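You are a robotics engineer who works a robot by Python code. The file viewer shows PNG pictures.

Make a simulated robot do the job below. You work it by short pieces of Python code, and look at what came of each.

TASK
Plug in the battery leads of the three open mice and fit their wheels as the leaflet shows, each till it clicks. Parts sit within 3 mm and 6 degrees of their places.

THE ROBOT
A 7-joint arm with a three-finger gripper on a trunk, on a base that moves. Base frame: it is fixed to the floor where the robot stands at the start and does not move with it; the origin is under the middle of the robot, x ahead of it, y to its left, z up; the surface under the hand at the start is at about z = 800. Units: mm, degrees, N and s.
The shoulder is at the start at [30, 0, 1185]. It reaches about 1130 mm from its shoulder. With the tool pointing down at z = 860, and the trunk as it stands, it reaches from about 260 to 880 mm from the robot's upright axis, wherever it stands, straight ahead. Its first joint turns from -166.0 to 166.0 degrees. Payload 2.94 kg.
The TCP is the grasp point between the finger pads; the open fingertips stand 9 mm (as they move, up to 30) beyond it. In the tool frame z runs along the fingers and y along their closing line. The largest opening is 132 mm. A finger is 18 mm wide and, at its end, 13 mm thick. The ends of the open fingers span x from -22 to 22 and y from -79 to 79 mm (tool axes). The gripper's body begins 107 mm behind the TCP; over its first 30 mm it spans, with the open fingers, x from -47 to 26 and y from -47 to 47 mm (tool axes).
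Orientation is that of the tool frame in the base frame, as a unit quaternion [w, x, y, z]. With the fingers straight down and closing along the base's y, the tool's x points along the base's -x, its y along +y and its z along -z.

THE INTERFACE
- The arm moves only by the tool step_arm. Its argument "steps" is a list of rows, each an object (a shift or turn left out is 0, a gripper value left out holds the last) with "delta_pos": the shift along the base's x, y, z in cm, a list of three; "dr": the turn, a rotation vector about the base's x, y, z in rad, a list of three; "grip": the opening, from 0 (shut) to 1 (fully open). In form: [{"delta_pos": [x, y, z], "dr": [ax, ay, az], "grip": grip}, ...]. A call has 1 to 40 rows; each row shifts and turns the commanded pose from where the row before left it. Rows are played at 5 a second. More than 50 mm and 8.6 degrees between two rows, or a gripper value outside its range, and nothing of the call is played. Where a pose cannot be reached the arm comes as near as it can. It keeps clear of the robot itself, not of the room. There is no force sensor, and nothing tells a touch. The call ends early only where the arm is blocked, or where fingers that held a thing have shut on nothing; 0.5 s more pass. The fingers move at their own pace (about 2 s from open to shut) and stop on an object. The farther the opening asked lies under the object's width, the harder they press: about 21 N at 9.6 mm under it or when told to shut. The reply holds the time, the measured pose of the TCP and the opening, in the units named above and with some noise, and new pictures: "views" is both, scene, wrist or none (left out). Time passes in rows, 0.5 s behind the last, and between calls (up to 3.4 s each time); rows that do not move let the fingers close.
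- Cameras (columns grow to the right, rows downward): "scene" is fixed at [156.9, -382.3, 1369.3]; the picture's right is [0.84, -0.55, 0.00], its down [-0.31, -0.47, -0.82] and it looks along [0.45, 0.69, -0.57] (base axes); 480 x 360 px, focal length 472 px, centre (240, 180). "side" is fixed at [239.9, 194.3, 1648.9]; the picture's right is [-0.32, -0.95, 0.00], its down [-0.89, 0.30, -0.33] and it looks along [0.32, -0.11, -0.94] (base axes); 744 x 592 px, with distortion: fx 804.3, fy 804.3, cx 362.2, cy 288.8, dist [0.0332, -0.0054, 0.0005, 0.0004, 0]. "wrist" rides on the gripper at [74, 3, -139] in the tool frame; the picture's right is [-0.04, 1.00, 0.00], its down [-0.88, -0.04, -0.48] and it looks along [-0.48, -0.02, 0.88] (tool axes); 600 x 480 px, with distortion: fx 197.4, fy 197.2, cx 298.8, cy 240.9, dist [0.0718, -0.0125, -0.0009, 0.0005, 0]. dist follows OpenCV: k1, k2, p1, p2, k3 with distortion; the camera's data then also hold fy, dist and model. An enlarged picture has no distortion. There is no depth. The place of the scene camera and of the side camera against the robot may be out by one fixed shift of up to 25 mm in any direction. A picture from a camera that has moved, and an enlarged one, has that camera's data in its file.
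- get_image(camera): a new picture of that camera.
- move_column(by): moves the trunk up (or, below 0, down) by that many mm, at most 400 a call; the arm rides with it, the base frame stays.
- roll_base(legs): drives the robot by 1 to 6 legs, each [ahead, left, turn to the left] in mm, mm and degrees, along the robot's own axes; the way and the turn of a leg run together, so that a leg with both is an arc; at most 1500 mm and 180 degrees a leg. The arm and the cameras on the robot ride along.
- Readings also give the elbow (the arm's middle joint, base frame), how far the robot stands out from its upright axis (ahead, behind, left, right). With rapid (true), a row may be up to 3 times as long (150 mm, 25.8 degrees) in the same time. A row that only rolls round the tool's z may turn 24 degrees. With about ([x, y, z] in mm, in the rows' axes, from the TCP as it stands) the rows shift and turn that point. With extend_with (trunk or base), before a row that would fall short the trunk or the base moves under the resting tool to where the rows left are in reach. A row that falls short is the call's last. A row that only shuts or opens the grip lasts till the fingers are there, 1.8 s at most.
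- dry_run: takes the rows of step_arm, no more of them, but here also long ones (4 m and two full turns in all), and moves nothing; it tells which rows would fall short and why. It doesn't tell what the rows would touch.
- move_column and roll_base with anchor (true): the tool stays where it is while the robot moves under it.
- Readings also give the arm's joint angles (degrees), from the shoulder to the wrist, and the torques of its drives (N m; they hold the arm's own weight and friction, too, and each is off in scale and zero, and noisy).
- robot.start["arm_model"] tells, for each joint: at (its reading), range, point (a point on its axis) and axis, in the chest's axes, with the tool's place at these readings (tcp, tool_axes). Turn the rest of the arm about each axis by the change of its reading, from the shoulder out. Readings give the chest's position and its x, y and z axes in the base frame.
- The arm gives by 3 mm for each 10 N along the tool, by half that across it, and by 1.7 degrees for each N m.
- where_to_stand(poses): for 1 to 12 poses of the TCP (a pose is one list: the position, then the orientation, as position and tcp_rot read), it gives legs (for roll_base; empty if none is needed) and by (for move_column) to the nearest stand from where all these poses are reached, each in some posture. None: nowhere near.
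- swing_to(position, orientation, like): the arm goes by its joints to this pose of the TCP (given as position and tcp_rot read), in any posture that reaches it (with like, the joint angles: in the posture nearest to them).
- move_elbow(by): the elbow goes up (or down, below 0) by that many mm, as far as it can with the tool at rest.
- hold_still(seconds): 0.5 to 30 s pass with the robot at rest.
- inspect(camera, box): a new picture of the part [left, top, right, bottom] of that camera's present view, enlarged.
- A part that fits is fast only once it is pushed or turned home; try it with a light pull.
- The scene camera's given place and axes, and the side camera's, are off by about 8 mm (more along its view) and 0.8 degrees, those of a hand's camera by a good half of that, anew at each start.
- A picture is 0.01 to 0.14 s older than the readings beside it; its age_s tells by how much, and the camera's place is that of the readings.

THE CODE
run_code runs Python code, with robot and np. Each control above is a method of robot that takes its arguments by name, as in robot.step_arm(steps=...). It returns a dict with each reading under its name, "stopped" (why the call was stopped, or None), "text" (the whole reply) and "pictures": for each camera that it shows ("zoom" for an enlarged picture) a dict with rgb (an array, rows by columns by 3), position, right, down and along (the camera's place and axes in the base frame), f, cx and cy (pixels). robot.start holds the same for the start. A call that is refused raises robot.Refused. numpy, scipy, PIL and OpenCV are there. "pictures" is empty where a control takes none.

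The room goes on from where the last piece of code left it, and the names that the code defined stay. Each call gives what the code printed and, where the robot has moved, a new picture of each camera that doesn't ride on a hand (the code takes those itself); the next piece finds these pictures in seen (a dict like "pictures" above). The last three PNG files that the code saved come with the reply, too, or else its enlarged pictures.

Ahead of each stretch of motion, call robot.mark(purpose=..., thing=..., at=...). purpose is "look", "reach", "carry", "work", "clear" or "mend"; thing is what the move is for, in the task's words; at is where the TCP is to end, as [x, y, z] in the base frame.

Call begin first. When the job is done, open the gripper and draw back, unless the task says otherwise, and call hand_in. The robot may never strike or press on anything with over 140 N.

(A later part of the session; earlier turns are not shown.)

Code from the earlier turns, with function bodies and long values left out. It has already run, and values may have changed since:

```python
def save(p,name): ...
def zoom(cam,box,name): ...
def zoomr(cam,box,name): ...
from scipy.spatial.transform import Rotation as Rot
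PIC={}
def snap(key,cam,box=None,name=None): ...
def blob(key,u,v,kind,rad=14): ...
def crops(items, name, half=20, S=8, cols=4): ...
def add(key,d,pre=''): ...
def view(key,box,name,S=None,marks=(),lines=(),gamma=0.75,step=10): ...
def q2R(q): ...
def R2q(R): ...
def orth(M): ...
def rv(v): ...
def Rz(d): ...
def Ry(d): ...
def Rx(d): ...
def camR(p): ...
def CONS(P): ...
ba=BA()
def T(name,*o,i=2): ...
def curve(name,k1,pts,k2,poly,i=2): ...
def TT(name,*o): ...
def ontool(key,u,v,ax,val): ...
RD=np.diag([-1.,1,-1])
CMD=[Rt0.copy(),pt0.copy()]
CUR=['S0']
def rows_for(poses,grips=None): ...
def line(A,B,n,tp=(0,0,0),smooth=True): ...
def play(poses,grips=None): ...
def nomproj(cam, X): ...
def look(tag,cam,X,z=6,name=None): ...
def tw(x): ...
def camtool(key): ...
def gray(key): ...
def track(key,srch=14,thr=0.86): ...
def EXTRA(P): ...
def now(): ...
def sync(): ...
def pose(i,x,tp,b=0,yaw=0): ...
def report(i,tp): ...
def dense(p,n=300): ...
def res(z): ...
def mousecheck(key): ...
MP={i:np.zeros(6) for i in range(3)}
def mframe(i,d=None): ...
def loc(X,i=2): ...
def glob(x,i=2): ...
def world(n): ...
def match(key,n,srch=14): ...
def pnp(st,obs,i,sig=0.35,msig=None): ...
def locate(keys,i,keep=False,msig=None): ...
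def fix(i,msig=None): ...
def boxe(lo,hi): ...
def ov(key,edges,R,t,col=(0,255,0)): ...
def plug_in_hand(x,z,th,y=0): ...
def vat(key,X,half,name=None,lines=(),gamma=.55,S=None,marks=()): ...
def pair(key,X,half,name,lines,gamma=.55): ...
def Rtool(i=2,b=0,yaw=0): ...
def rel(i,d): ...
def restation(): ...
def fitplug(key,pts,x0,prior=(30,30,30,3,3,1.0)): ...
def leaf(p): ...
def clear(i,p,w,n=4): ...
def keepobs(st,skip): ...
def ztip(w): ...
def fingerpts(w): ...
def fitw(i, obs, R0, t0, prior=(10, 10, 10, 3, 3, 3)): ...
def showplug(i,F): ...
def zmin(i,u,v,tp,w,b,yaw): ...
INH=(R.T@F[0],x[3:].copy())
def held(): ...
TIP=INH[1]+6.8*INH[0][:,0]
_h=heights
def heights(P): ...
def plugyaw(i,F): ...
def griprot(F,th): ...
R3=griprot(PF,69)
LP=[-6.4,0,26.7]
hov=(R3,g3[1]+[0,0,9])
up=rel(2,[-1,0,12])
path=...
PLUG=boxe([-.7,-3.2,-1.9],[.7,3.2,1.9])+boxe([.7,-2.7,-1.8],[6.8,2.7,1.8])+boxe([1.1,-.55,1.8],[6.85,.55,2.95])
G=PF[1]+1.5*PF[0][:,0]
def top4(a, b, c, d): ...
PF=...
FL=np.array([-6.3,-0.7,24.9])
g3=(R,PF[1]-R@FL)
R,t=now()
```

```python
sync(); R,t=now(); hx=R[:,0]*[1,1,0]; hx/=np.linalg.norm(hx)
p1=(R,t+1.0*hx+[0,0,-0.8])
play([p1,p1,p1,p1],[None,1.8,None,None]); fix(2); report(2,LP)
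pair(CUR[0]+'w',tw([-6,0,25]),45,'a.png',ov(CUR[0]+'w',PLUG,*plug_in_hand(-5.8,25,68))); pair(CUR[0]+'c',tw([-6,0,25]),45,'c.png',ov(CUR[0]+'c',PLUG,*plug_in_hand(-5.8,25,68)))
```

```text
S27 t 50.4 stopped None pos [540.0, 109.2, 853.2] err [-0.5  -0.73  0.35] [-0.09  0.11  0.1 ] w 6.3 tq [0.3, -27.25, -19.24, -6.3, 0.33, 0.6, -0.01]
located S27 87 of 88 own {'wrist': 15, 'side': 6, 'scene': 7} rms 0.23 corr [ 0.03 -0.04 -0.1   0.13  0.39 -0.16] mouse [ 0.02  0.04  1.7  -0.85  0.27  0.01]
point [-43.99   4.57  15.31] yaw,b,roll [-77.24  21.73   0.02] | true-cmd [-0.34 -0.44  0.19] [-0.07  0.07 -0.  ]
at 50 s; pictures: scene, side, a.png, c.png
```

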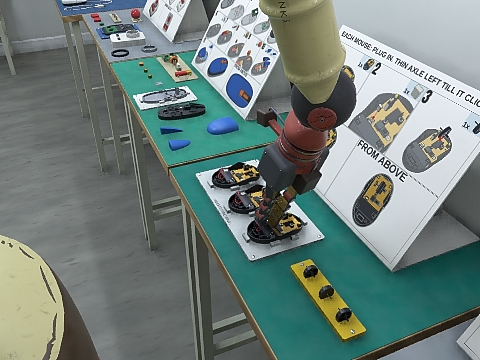

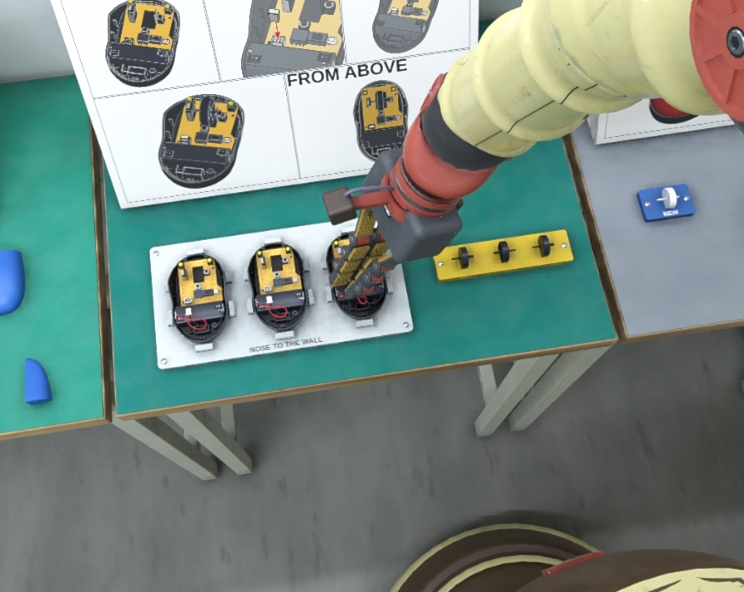

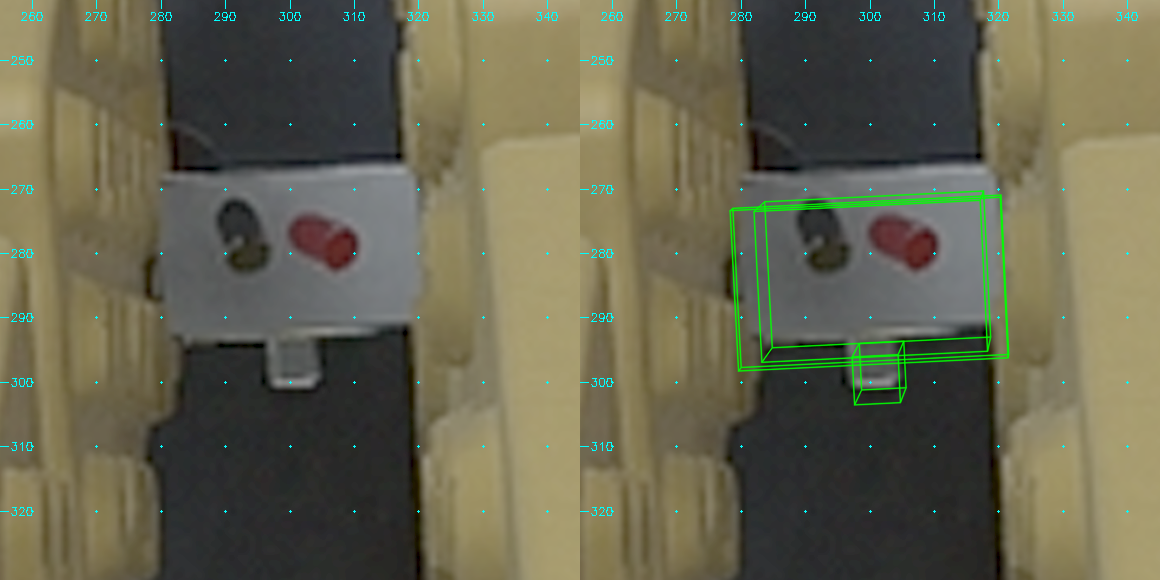

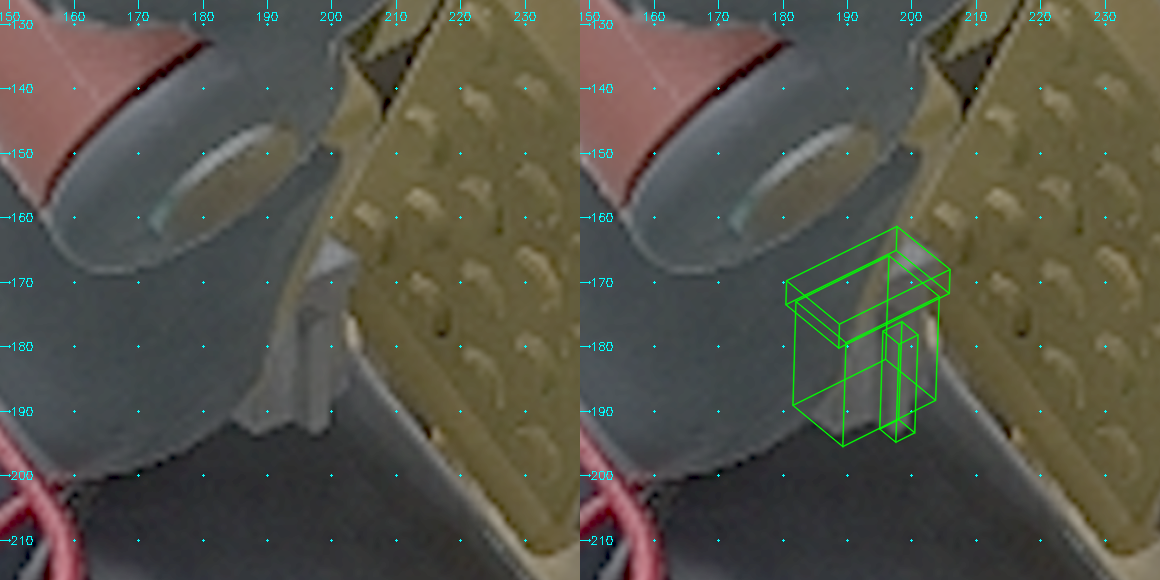

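```python
PF=fitw(2,{'S27w':top4((278.3,267.8),(320,266),(321,291.5),(279.3,293.3))+[((1.1,.55,2.95),(304.5,299.5)),((1.1,-.55,2.95),(296.7,300)),((6.85,0,2.95),(300.5,301))],
   'S27c':[((6.85,-.55,2.95),(197.3,194)),((6.85,.55,2.95),(200,192.5)),((6.8,-2.7,1.8),(188.3,194)),((1.1,0,2.4),(198,175))]},*plug_in_hand(-5.2,25,68),prior=(3,3,2,3,3,.5))
def setheld(F):
    global INH,TIP
    R,t=now(); INH=(R.T@F[0],(F[1]-t)@R); TIP=INH[1]+6.8*INH[0][:,0]; print('in hand',INH[1],Rot.from_matrix(RD@INH[0]).as_euler('YZX',degrees=True))
setheld(PF)
KC=np.mean([ba.P['L:k'+n] for n in('FL','FR','BL','BR')],0); print(KC)
SOCK=boxe([KC[0]-2.81,KC[1]-3.81,KC[2]-.01],[KC[0]+2.81,KC[1]+3.81,KC[2]])+boxe([KC[0]-2.11,KC[1]-3.11,KC[2]-.01],[KC[0]+2.11,KC[1]+3.11,KC[2]])
def plugpose(i,tip):
    R=ba.mouse(i)[0]@Rz(MP[i][2])@Ry(90)@INH[0].T; return R,glob(tip,i)-R@TIP
sync(); tgt=plugpose(2,KC+[0,0,3.5]); up=rel(2,[0,0,4]); n=16
path=[up]+[(R,t+np.array([0,0,5*np.sin(np.pi*(j+1)/n)**.8 if j<n-1 else 0])) for j,(R,t) in enumerate(line(up,tgt,n,TIP))]
print([clear(2,p,6.4,1)[0] for p in path]); print([loc(p[1]+p[0]@TIP).round(1).tolist() for p in path])
robot.mark(purpose='carry',thing='battery lead plug of the right mouse',at=plugpose(2,KC-[0,0,2])[1].tolist())
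play(path); fix(2); report(2,TIP); showplug(2,held())
def sockview(i):
    for tag,nm in(('w','a.png'),('s','b.png'),('c','c.png')):
        k=CUR[0]+tag; pair(k,held()[1],45,nm,ov(k,PLUG,*held())+ov(k,SOCK,*mframe(i),(255,0,255)))
sockview(2)
```

```text
flange [-44.1    5.18  17.33] mid [-44.13   4.85  14.3 ] tip [-44.16   4.44  10.57] axis [-0.01 -0.11 -0.99] psi 83.7 rib [ 0.19 -0.98  0.11]
maxres 1.1097280694983453
in hand [-5.08  0.02 25.05] [62.26 -1.8   0.19]
[-30.47  13.21   4.94]
[(3.6, 'bat'), (5.4, 'bat'), (7.5, 'bat'), (9.1, 'bat'), (9.4, 'bat'), (9.5, 'bat'), (9.3, 'bat'), (8.9, 'bat'), (8.4, 'bat'), (7.9, 'bat'), (8.0, 'bat'), (8.1, 'bat'), (8.2, 'bat'), (8.0, 'bat'), (7.0, 'pcb'), (5.9, 'pcb'), (4.5, 'pcb')]
[[-44.2, 4.4, 14.6], [-44.0, 4.5, 15.9], [-43.6, 4.8, 16.7], [-43.0, 5.2, 17.2], [-42.2, 5.7, 17.5], [-41.1, 6.4, 17.5], [-39.9, 7.1, 17.4], [-38.7, 8.0, 17.0], [-37.3, 8.8, 16.5], [-36.0, 9.7, 15.8], [-34.7, 10.5, 15.0], [-33.5, 11.3, 14.1], [-32.5, 11.9, 13.1], [-31.6, 12.5, 12.1], [-31.0, 12.9, 11.0], [-30.6, 13.1, 9.9], [-30.5, 13.2, 8.4]]
S28 t 54.1 stopped None pos [562.4, 118.9, 851.6] err [0.91 0.41 1.29] [ 0.22 -0.04  0.07] w 6.3 tq [0.63, -33.76, -20.61, -7.78, 0.33, 1.11, -0.16]
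located S28 97 of 97 own {'wrist': 13, 'side': 10, 'scene': 8} rms 0.24 corr [ 0.12 -0.01 -0.1   0.6  -0.17 -0.81] mouse [ 0.03  0.    1.7  -0.82  0.27 -0.01]
point [-29.02  13.84   8.94] yaw,b,roll [ 2.99 27.71  2.43] | true-cmd [1.45 0.67 0.48] [ 0.34 -0.05 -0.03]
flange [-29.02  13.8   15.74] mid [-29.02  13.82  12.69] tip [-29.02  13.84   8.94] axis [ 0.    0.01 -1.  ] psi 89.7 rib [ 1. -0.  0.]
at 54 s; pictures: scene, side, a.png, b.png, c.png
```

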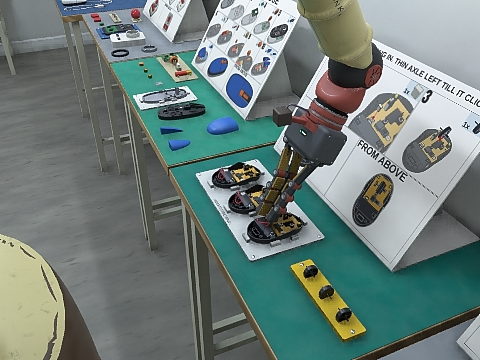

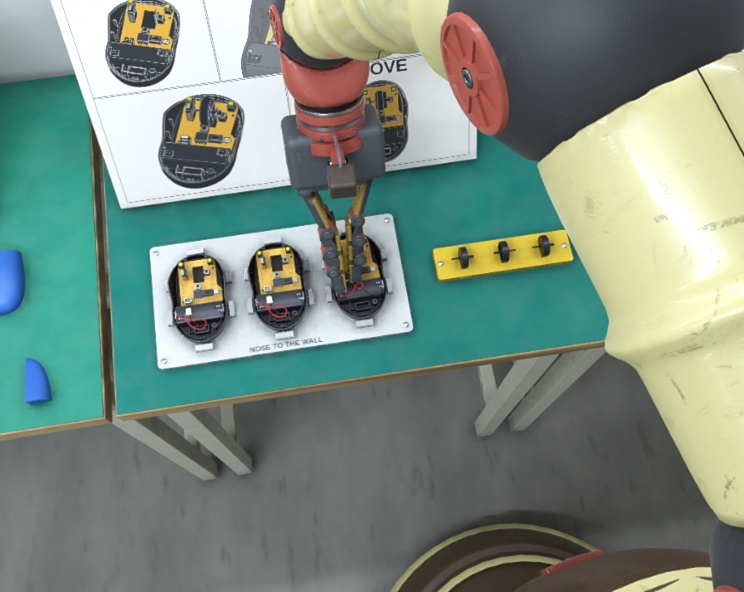

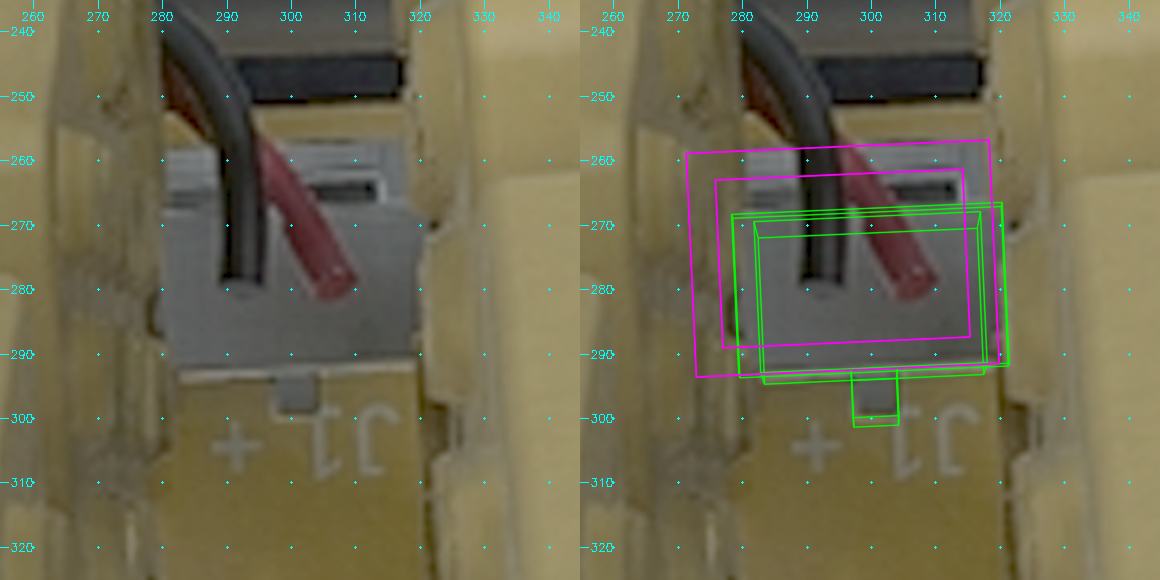

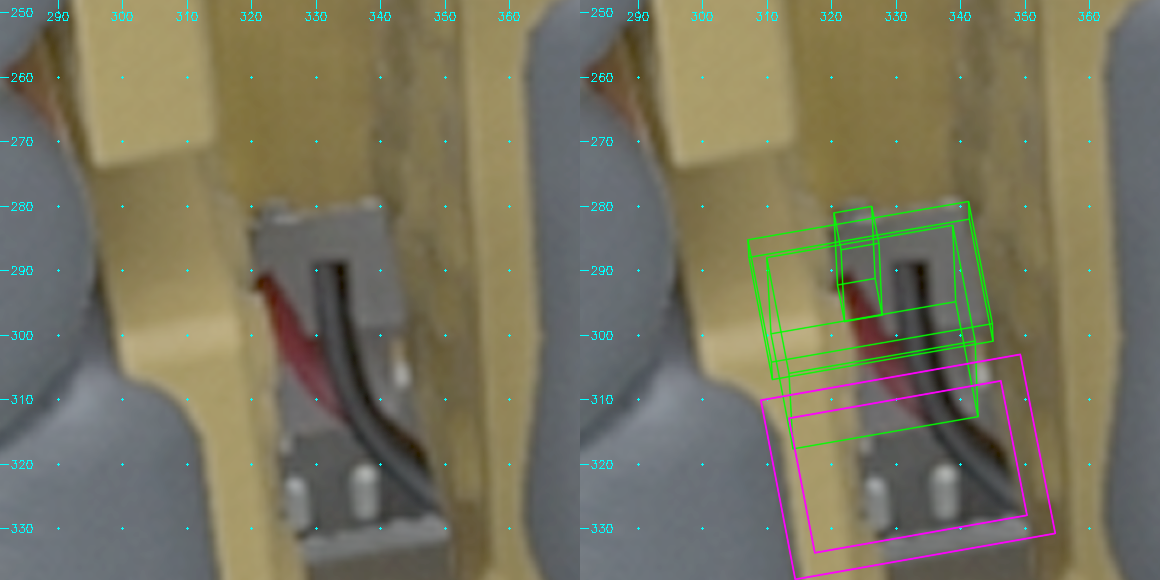

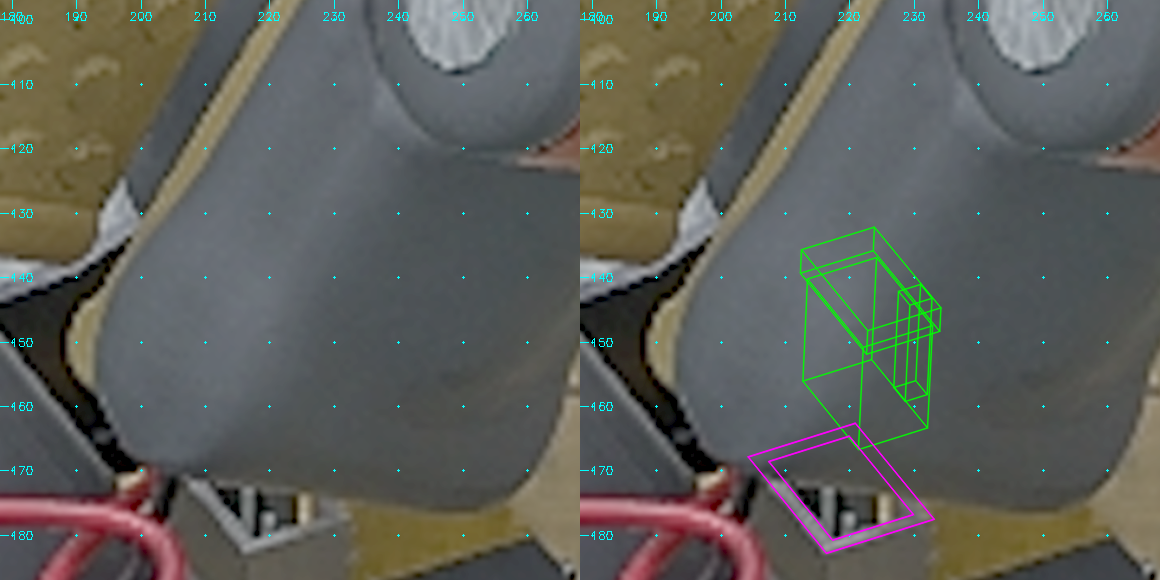

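```python
def nudge(i,tp,x,n=2,grips=None):
    sync(); R,t=now(); tgt=(R,glob(x,i)-R@np.array(tp)); play(line(CMD,tgt,n),grips); fix(i); report(i,tp); R,t=now(); print('off',loc(t+R@np.array(tp),i)-np.array(x))
nudge(2,TIP,KC+[0,0,1.2]); sockview(2)
```

```text
S29 t 54.9 stopped None pos [560.9, 118.1, 848.0] err [-0.58 -0.2   0.01] [-0.07 -0.1  -0.15] w 6.3 tq [0.28, -33.76, -21.22, -7.89, 0.43, 0.96, -0.1]
located S29 95 of 95 own {'wrist': 12, 'side': 9, 'scene': 8} rms 0.24 corr [ 0.09  0.07  0.04  0.06 -0.22 -0.2 ] mouse [ 0.02 -0.01  1.69 -0.82  0.27 -0.  ]
point [-30.91  12.74   5.95] yaw,b,roll [ 2.89 27.69  2.45] | true-cmd [-0.43 -0.48 -0.19] [ 0.02 -0.03 -0.11]
off [-0.44 -0.47 -0.19]
at 55 s; pictures: scene, side, a.png, b.png, c.png
```

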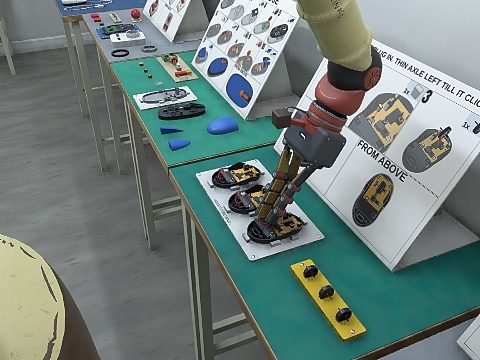

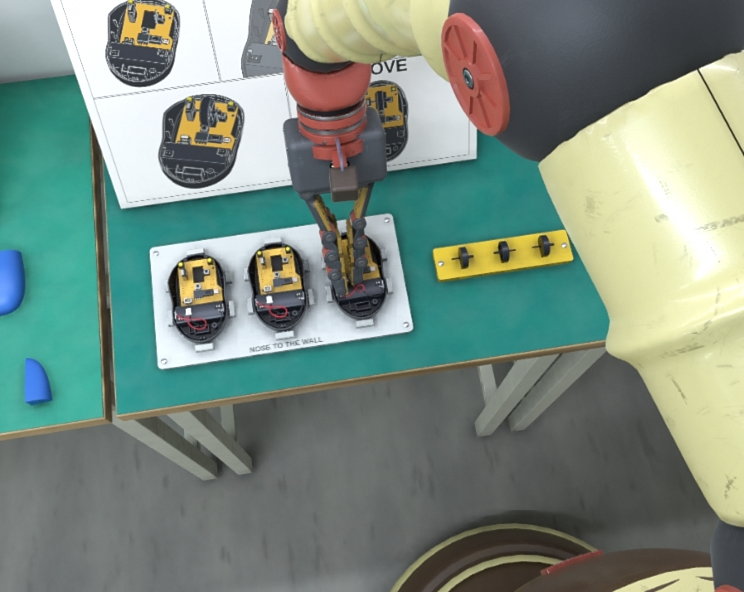

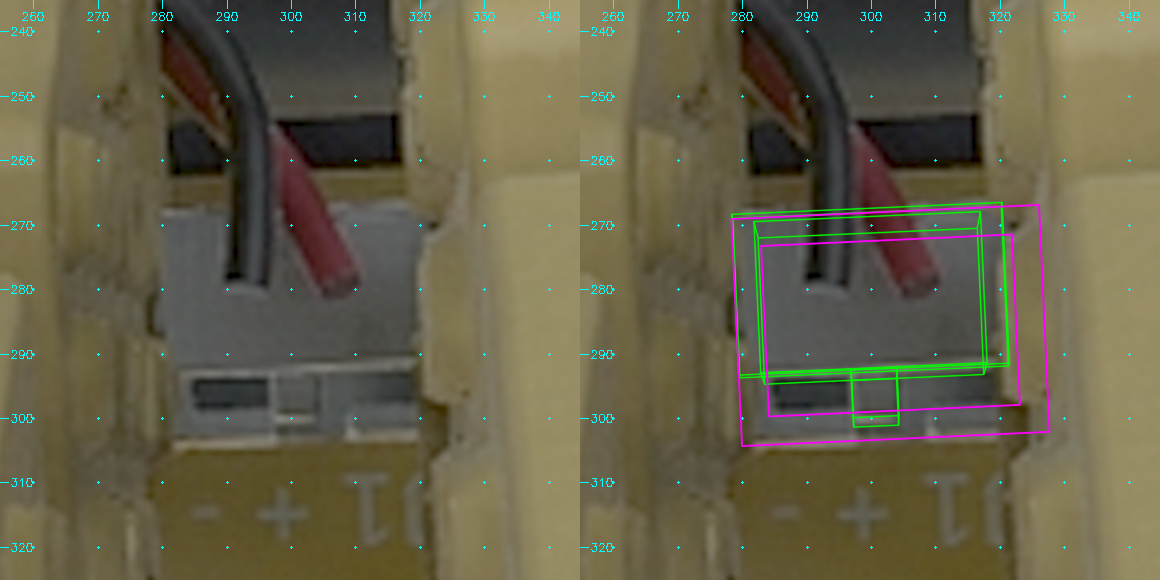

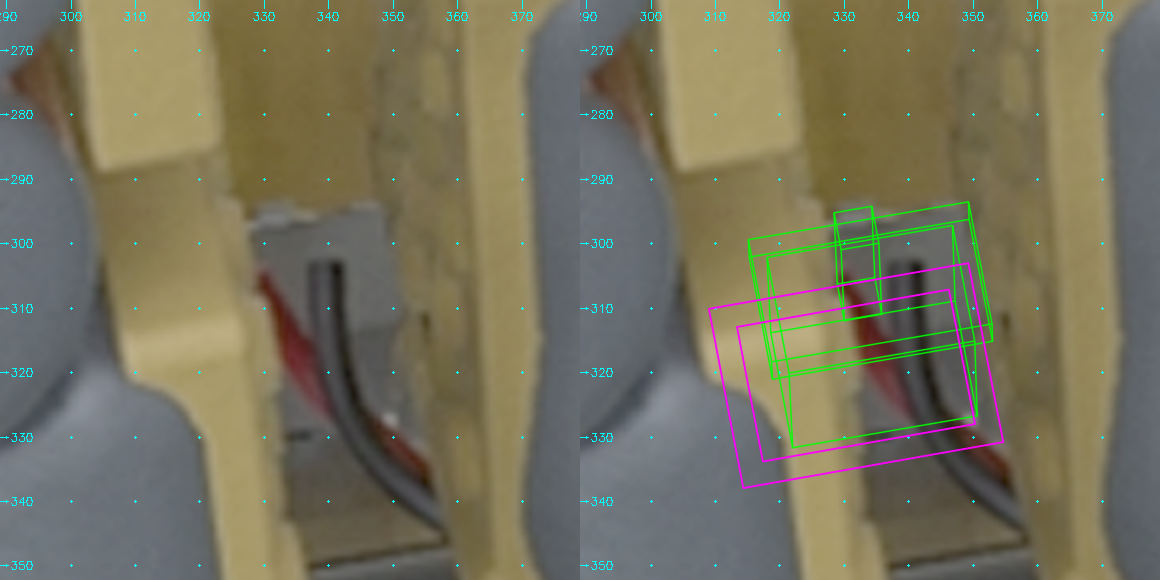

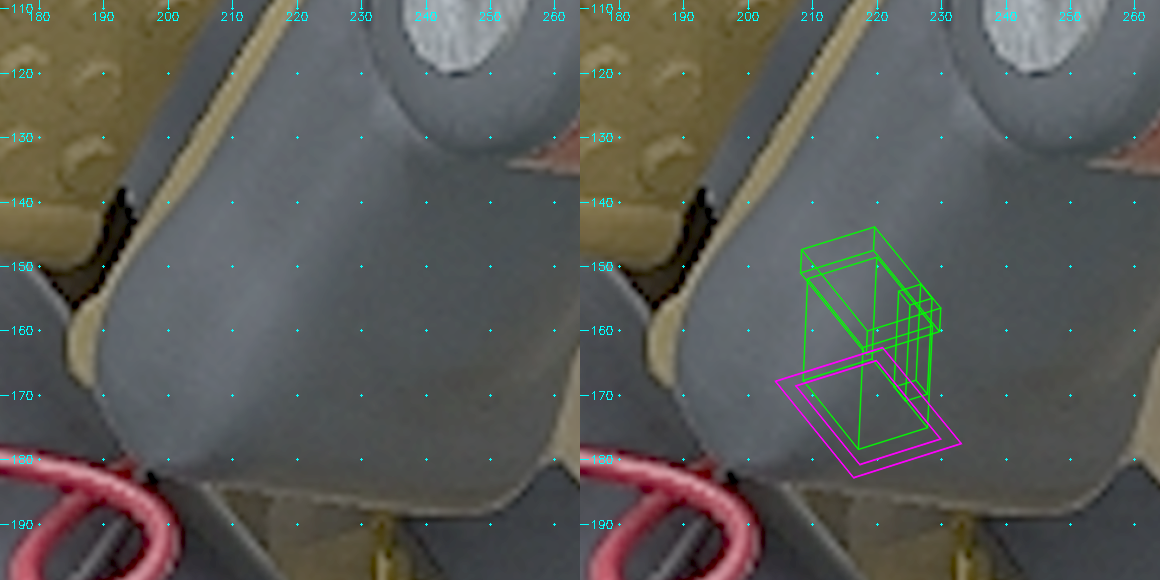

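```python
INH=(RD@Ry(1.0)@RD@INH[0],INH[1]); TIP=INH[1]+6.8*INH[0][:,0]
sync(); p=rel(2,[0.4,0.35,-0.5]); play([p]); fix(2); report(2,TIP); print('off',loc(tw(TIP))-KC); print(clear(2,now(),6.4))
k=CUR[0]+'w'; pair(k,held()[1],45,'a.png',ov(k,PLUG,*held())+ov(k,SOCK,*mframe(2),(255,0,255)))
```

```text
S30 t 55.5 stopped None pos [560.9, 119.0, 847.6] err [-0.51  0.84  0.3 ] [-0.18 -0.07  0.1 ] w 6.3 tq [-0.11, -33.55, -20.86, -7.89, 0.19, 1.14, -0.06]
located S30 95 of 95 own {'wrist': 13, 'side': 8, 'scene': 7} rms 0.24 corr [ 0.15  0.05 -0.1   0.31 -0.57 -0.2 ] mouse [ 0.04 -0.02  1.7  -0.83  0.27 -0.  ]
point [-30.83  13.32   5.54] yaw,b,roll [ 2.87 27.67  2.43] | true-cmd [-0.23  0.23  0.1 ] [-0.03 -0.01 -0.  ]
off [-0.37  0.11  0.6 ]
[(1.6, 'pcb'), (2.1, 'rib1'), (2.4, 'bat'), (2.7, 'wall')]
at 56 s; pictures: scene, side, a.png
```

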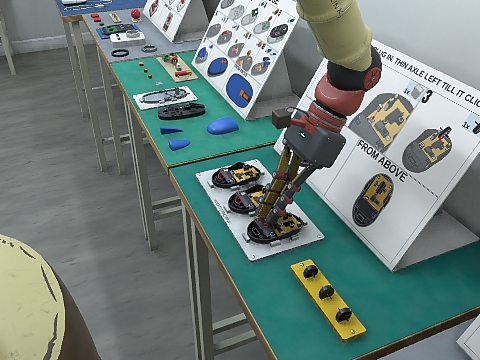

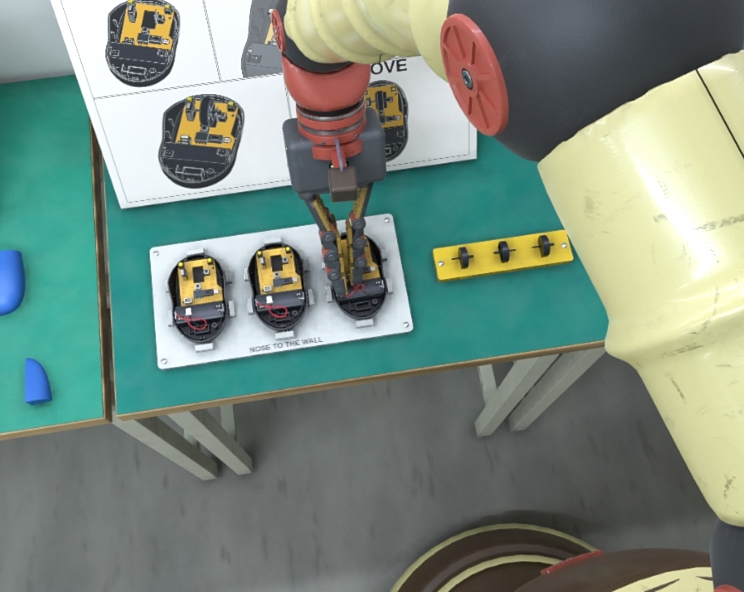

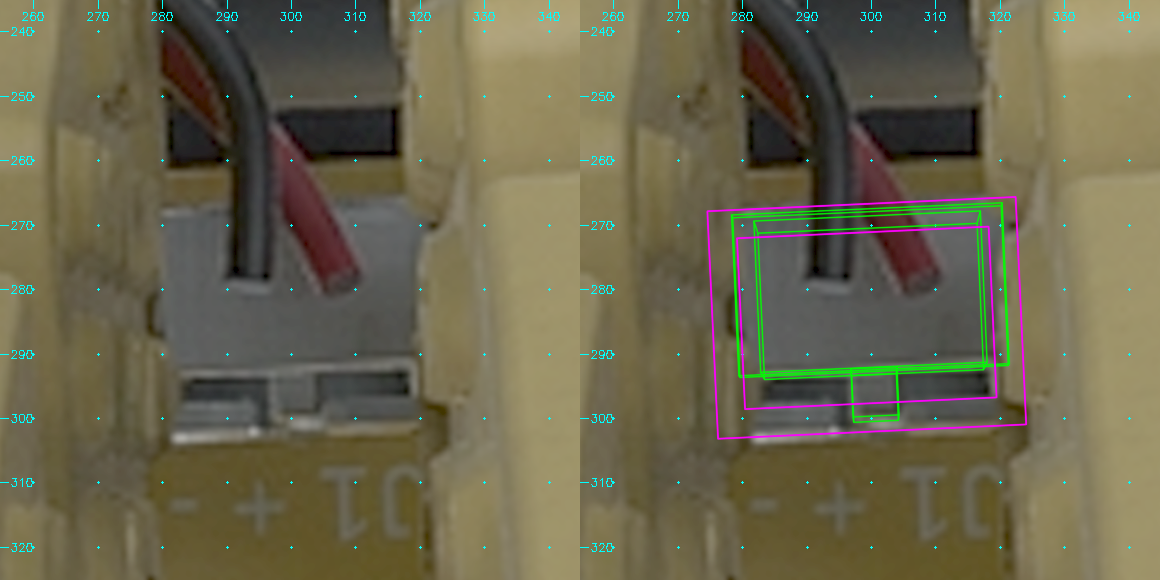

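```python
sync(); play([rel(2,[0.45,-0.05,-0.1]),rel(2,[0.45,-0.05,-0.7]),rel(2,[0.45,-0.05,-1.5])]); fix(2); report(2,TIP); print('off',loc(tw(TIP))-KC); print(clear(2,now(),6.4)); sockview(2)
```

```text
S31 t 56.5 stopped None pos [563.4, 118.9, 845.6] err [ 1.75  0.59 -0.3 ] [-0.15 -0.05  0.1 ] w 6.3 tq [-0.62, -33.92, -20.98, -7.53, 0.38, 0.97, 0.05]
located S31 91 of 91 own {'wrist': 10, 'side': 9, 'scene': 6} rms 0.21 corr [ 0.14  0.04 -0.1  -1.56  0.06 -0.1 ] mouse [-0.03  0.02  1.09 -0.84  0.51 -0.  ]
point [-30.42  13.68   3.65] yaw,b,roll [ 2.87 27.66  2.42] | true-cmd [ 0.09  0.67 -0.41] [-0.01 -0.01 -0.  ]
off [ 0.04  0.47 -1.29]
[(-1.0, 'wall'), (-0.7, 'rib1'), (-0.2, 'pcb'), (0.8, 'bat')]
at 57 s; pictures: scene, side, a.png, b.png, c.png
```

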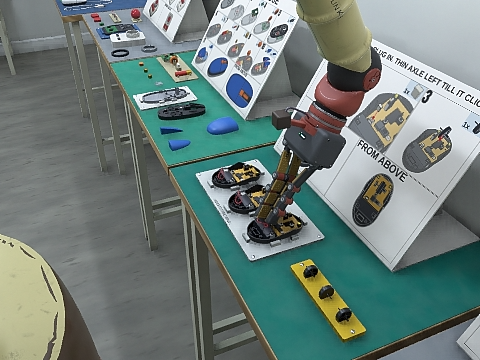

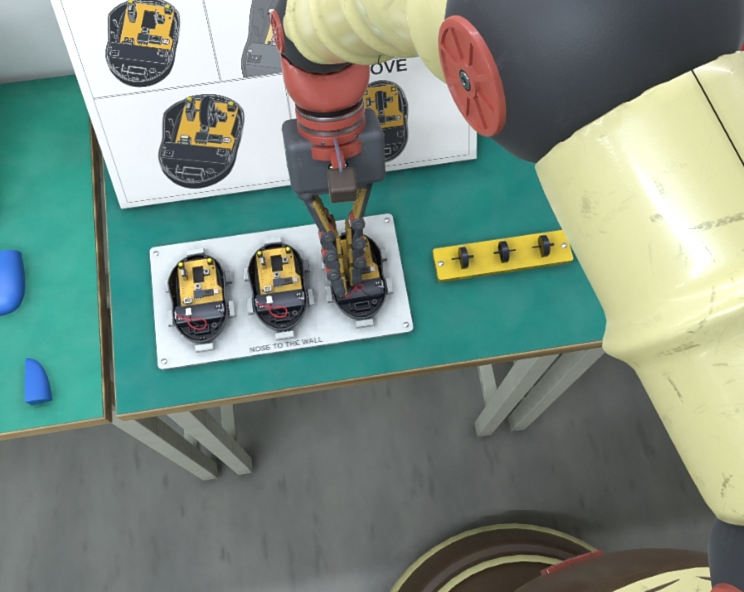

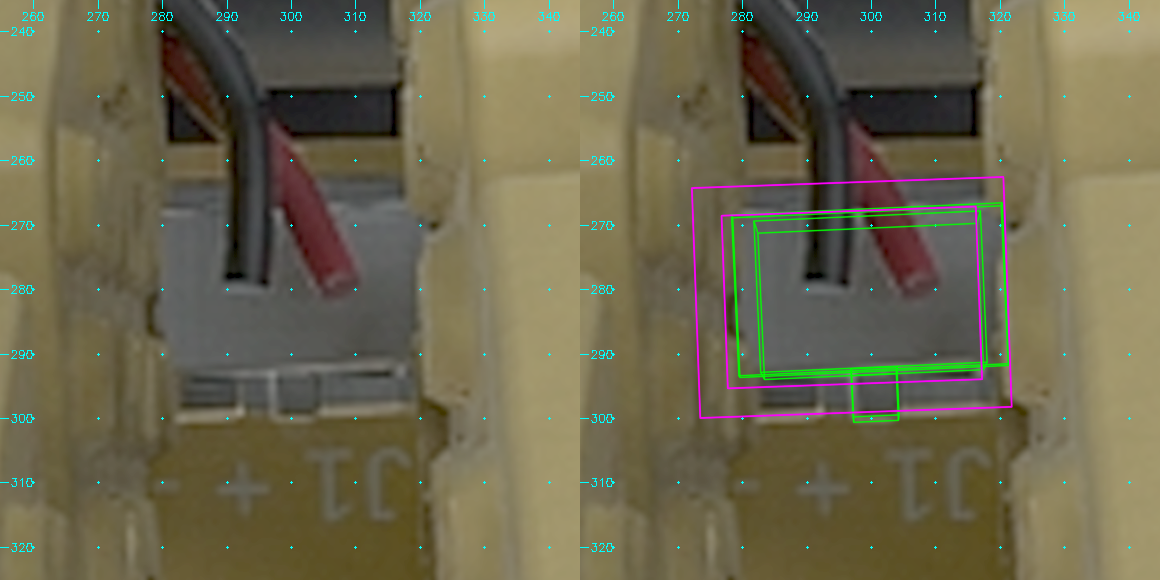

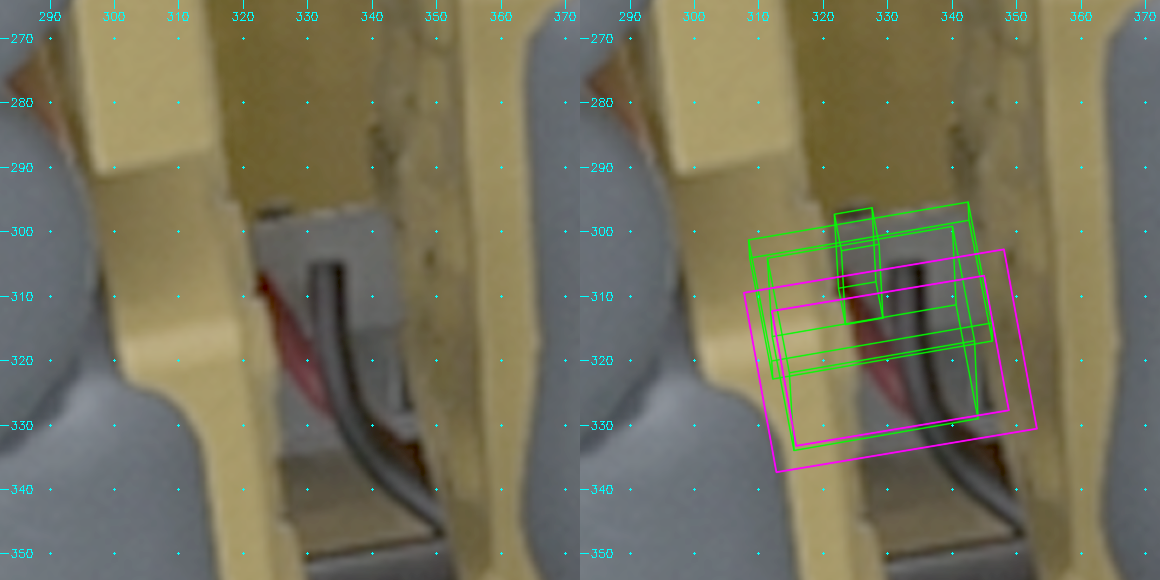

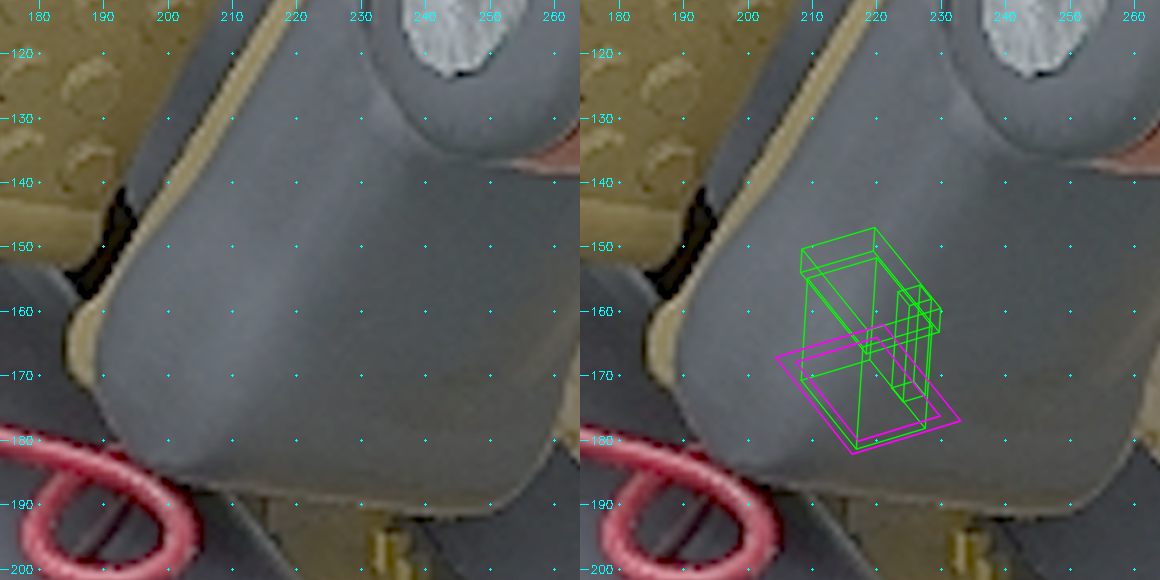

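```python
sync(); p1=rel(2,[0,-1.2,0.1]); p2=rel(2,[0,-1.2,7])
robot.mark(purpose='clear',thing='battery lead plug of the right mouse',at=p2[1].tolist())
play([p1,p1,p1]+line(p1,p2,3),[None,9.7,None,None,None,None]); fix(2); report(2,TIP)
def seated(i,z): return mframe(i)[0]@Ry(90),glob([KC[0],KC[1],z+6.8],i)
def seatview(i,z):
    for tag,nm in(('w','a.png'),('s','b.png'),('c','c.png')):
        k=CUR[0]+tag; pair(k,seated(i,z)[1],40,nm,ov(k,PLUG,*seated(i,z))+ov(k,SOCK,*mframe(i),(255,0,255)))
seatview(2,2)
```

```text
S32 t 58.2 stopped None pos [561.0, 117.6, 853.1] err [-0.64 -0.18  0.6 ] [-0.14 -0.04  0.1 ] w 10.1 tq [0.35, -33.17, -21.54, -8.03, 0.24, 1.25, -0.08]
located S32 107 of 107 own {'wrist': 19, 'side': 11, 'scene': 6} rms 0.23 corr [ 0.08  0.08 -0.1   0.3  -0.17 -0.52] mouse [ 0.1  -0.01  1.2  -0.85  0.47  0.02]
point [-30.71  12.11  10.68] yaw,b,roll [ 2.84 27.69  2.35] | true-cmd [-0.29 -0.44  0.08] [-0.06  0.04  0.01]
at 58 s; pictures: scene, side, a.png, b.png, c.png
```

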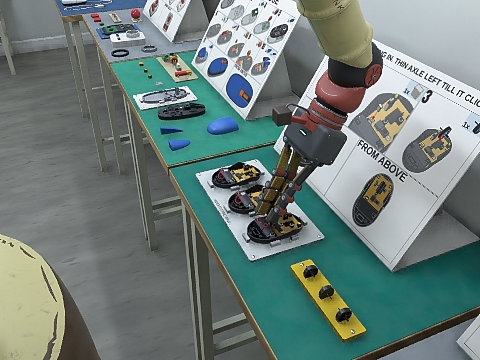

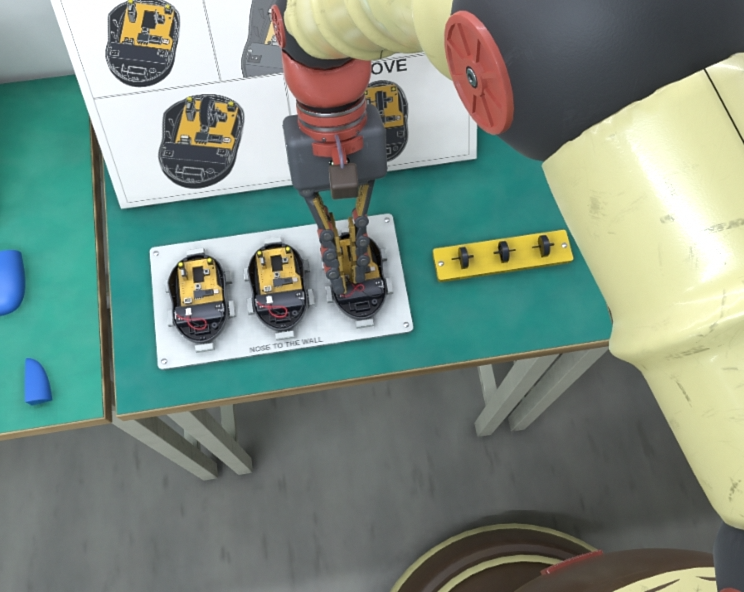

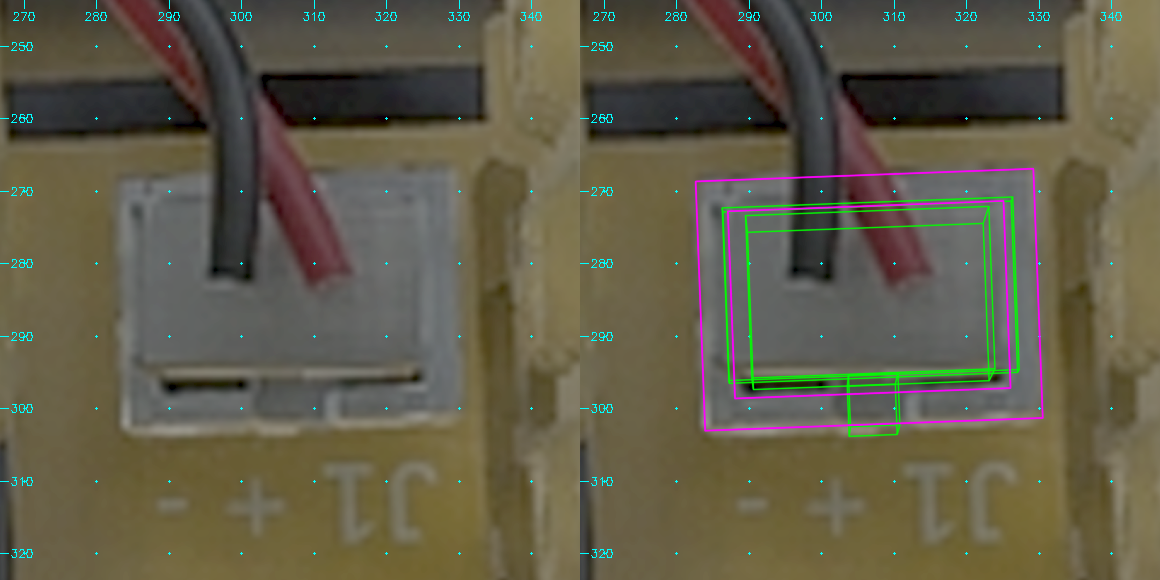

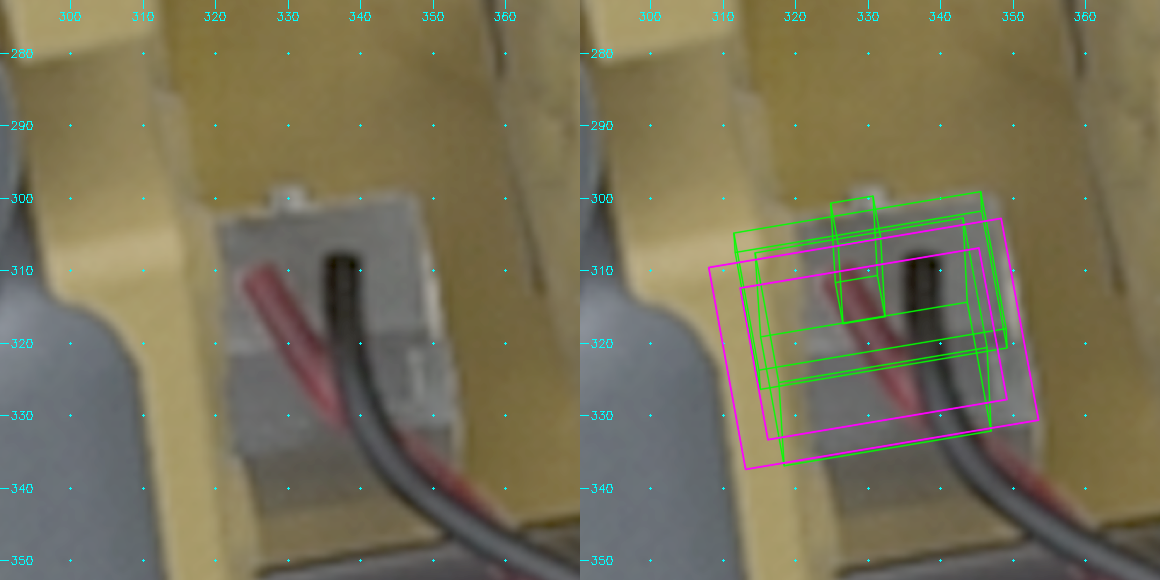

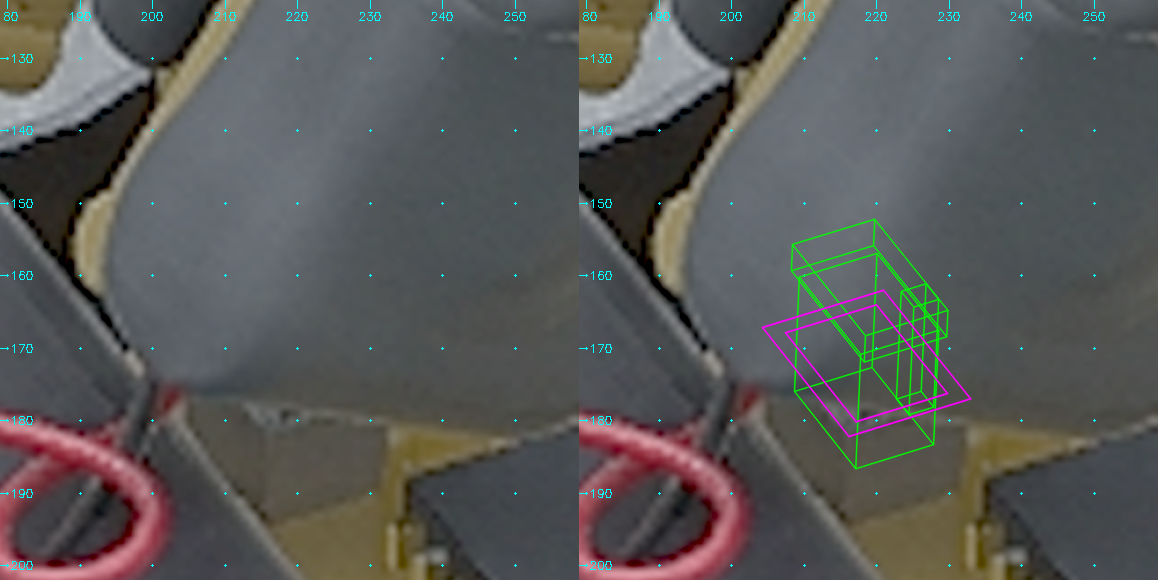

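```python
PF=fitw(2,{'S32w':[((-.7,1.15,0),(312,282)),((-.7,-1.15,0),(298.5,282.3)),((-.7,0,1.9),(305.3,294.6))],'S32s':[((-.7,1.15,0),(326,310.5)),((-.7,-1.15,0),(337.5,308)),((-.7,-3.2,1.9),(347.5,298.5)),((-.7,0,1.9),(330.8,301.6))]},*seated(2,2),prior=(2,2,1,2,2,3))
CP=[-20,5.05+5,26.8]
sync(); R,t=now(); tgt=(R,glob([KC[0],KC[1],9.8+2.2+2.5])-R@np.array(CP)); up=rel(2,[-1,0,5.5]); mid=(R,0.5*(up[1]+tgt[1])+[0,0,1.5])
path=[rel(2,[0,0,2.5]),up,mid,(R,0.25*mid[1]+0.75*tgt[1]),tgt]; print([clear(2,p,10,1) for p in path],[loc(p[1]+R@np.array(CP)).round(1) for p in path])
robot.mark(purpose='work',thing='battery lead plug of the right mouse',at=(tgt[1]-[0,0,4]).tolist())
play(path); fix(2); report(2,CP); seatview(2,2.3)
save(PIC[CUR[0]+'c'],'b.png')
```

```text
flange [-30.63  12.92   9.71] mid [-30.71  12.95   6.66] tip [-30.82  12.97   2.91] axis [-0.03  0.01 -1.  ] psi 88.3 rib [ 1.   -0.01 -0.03]
maxres 1.0643852099016158
[[(7.5, 'wall')], [(10.8, 'rib1')], [(10.5, 'sock')], [(7.1, 'sock')], [(6.7, 'bat')]] [array([-18.3,  22.5,  11.8]), array([-19.3,  22.6,  14.8]), array([-24.9,  17.9,  16.2]), array([-29.1,  14.4,  14.9]), array([-30.5,  13.2,  14.5])]
S33 t 59.5 stopped None pos [547.9, 110.3, 857.9] err [-0.01  0.33  0.19] [-0.   -0.08 -0.04] w 10.1 tq [-0.1, -32.62, -20.95, -7.94, 0.29, 1.26, -0.08]
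located S33 99 of 99 own {'wrist': 16, 'side': 9, 'scene': 7} rms 0.21 corr [ 0.02  0.07  0.01 -0.43 -0.78 -0.41] mouse [ 0.04  0.04  1.2  -0.85  0.46  0.02]
point [-30.83  12.7   14.3 ] yaw,b,roll [ 2.82 27.68  2.37] | true-cmd [-0.34 -0.51 -0.22] [ 0.02 -0.01 -0.03]
at 60 s; pictures: scene, side, a.png, c.png, b.png
```

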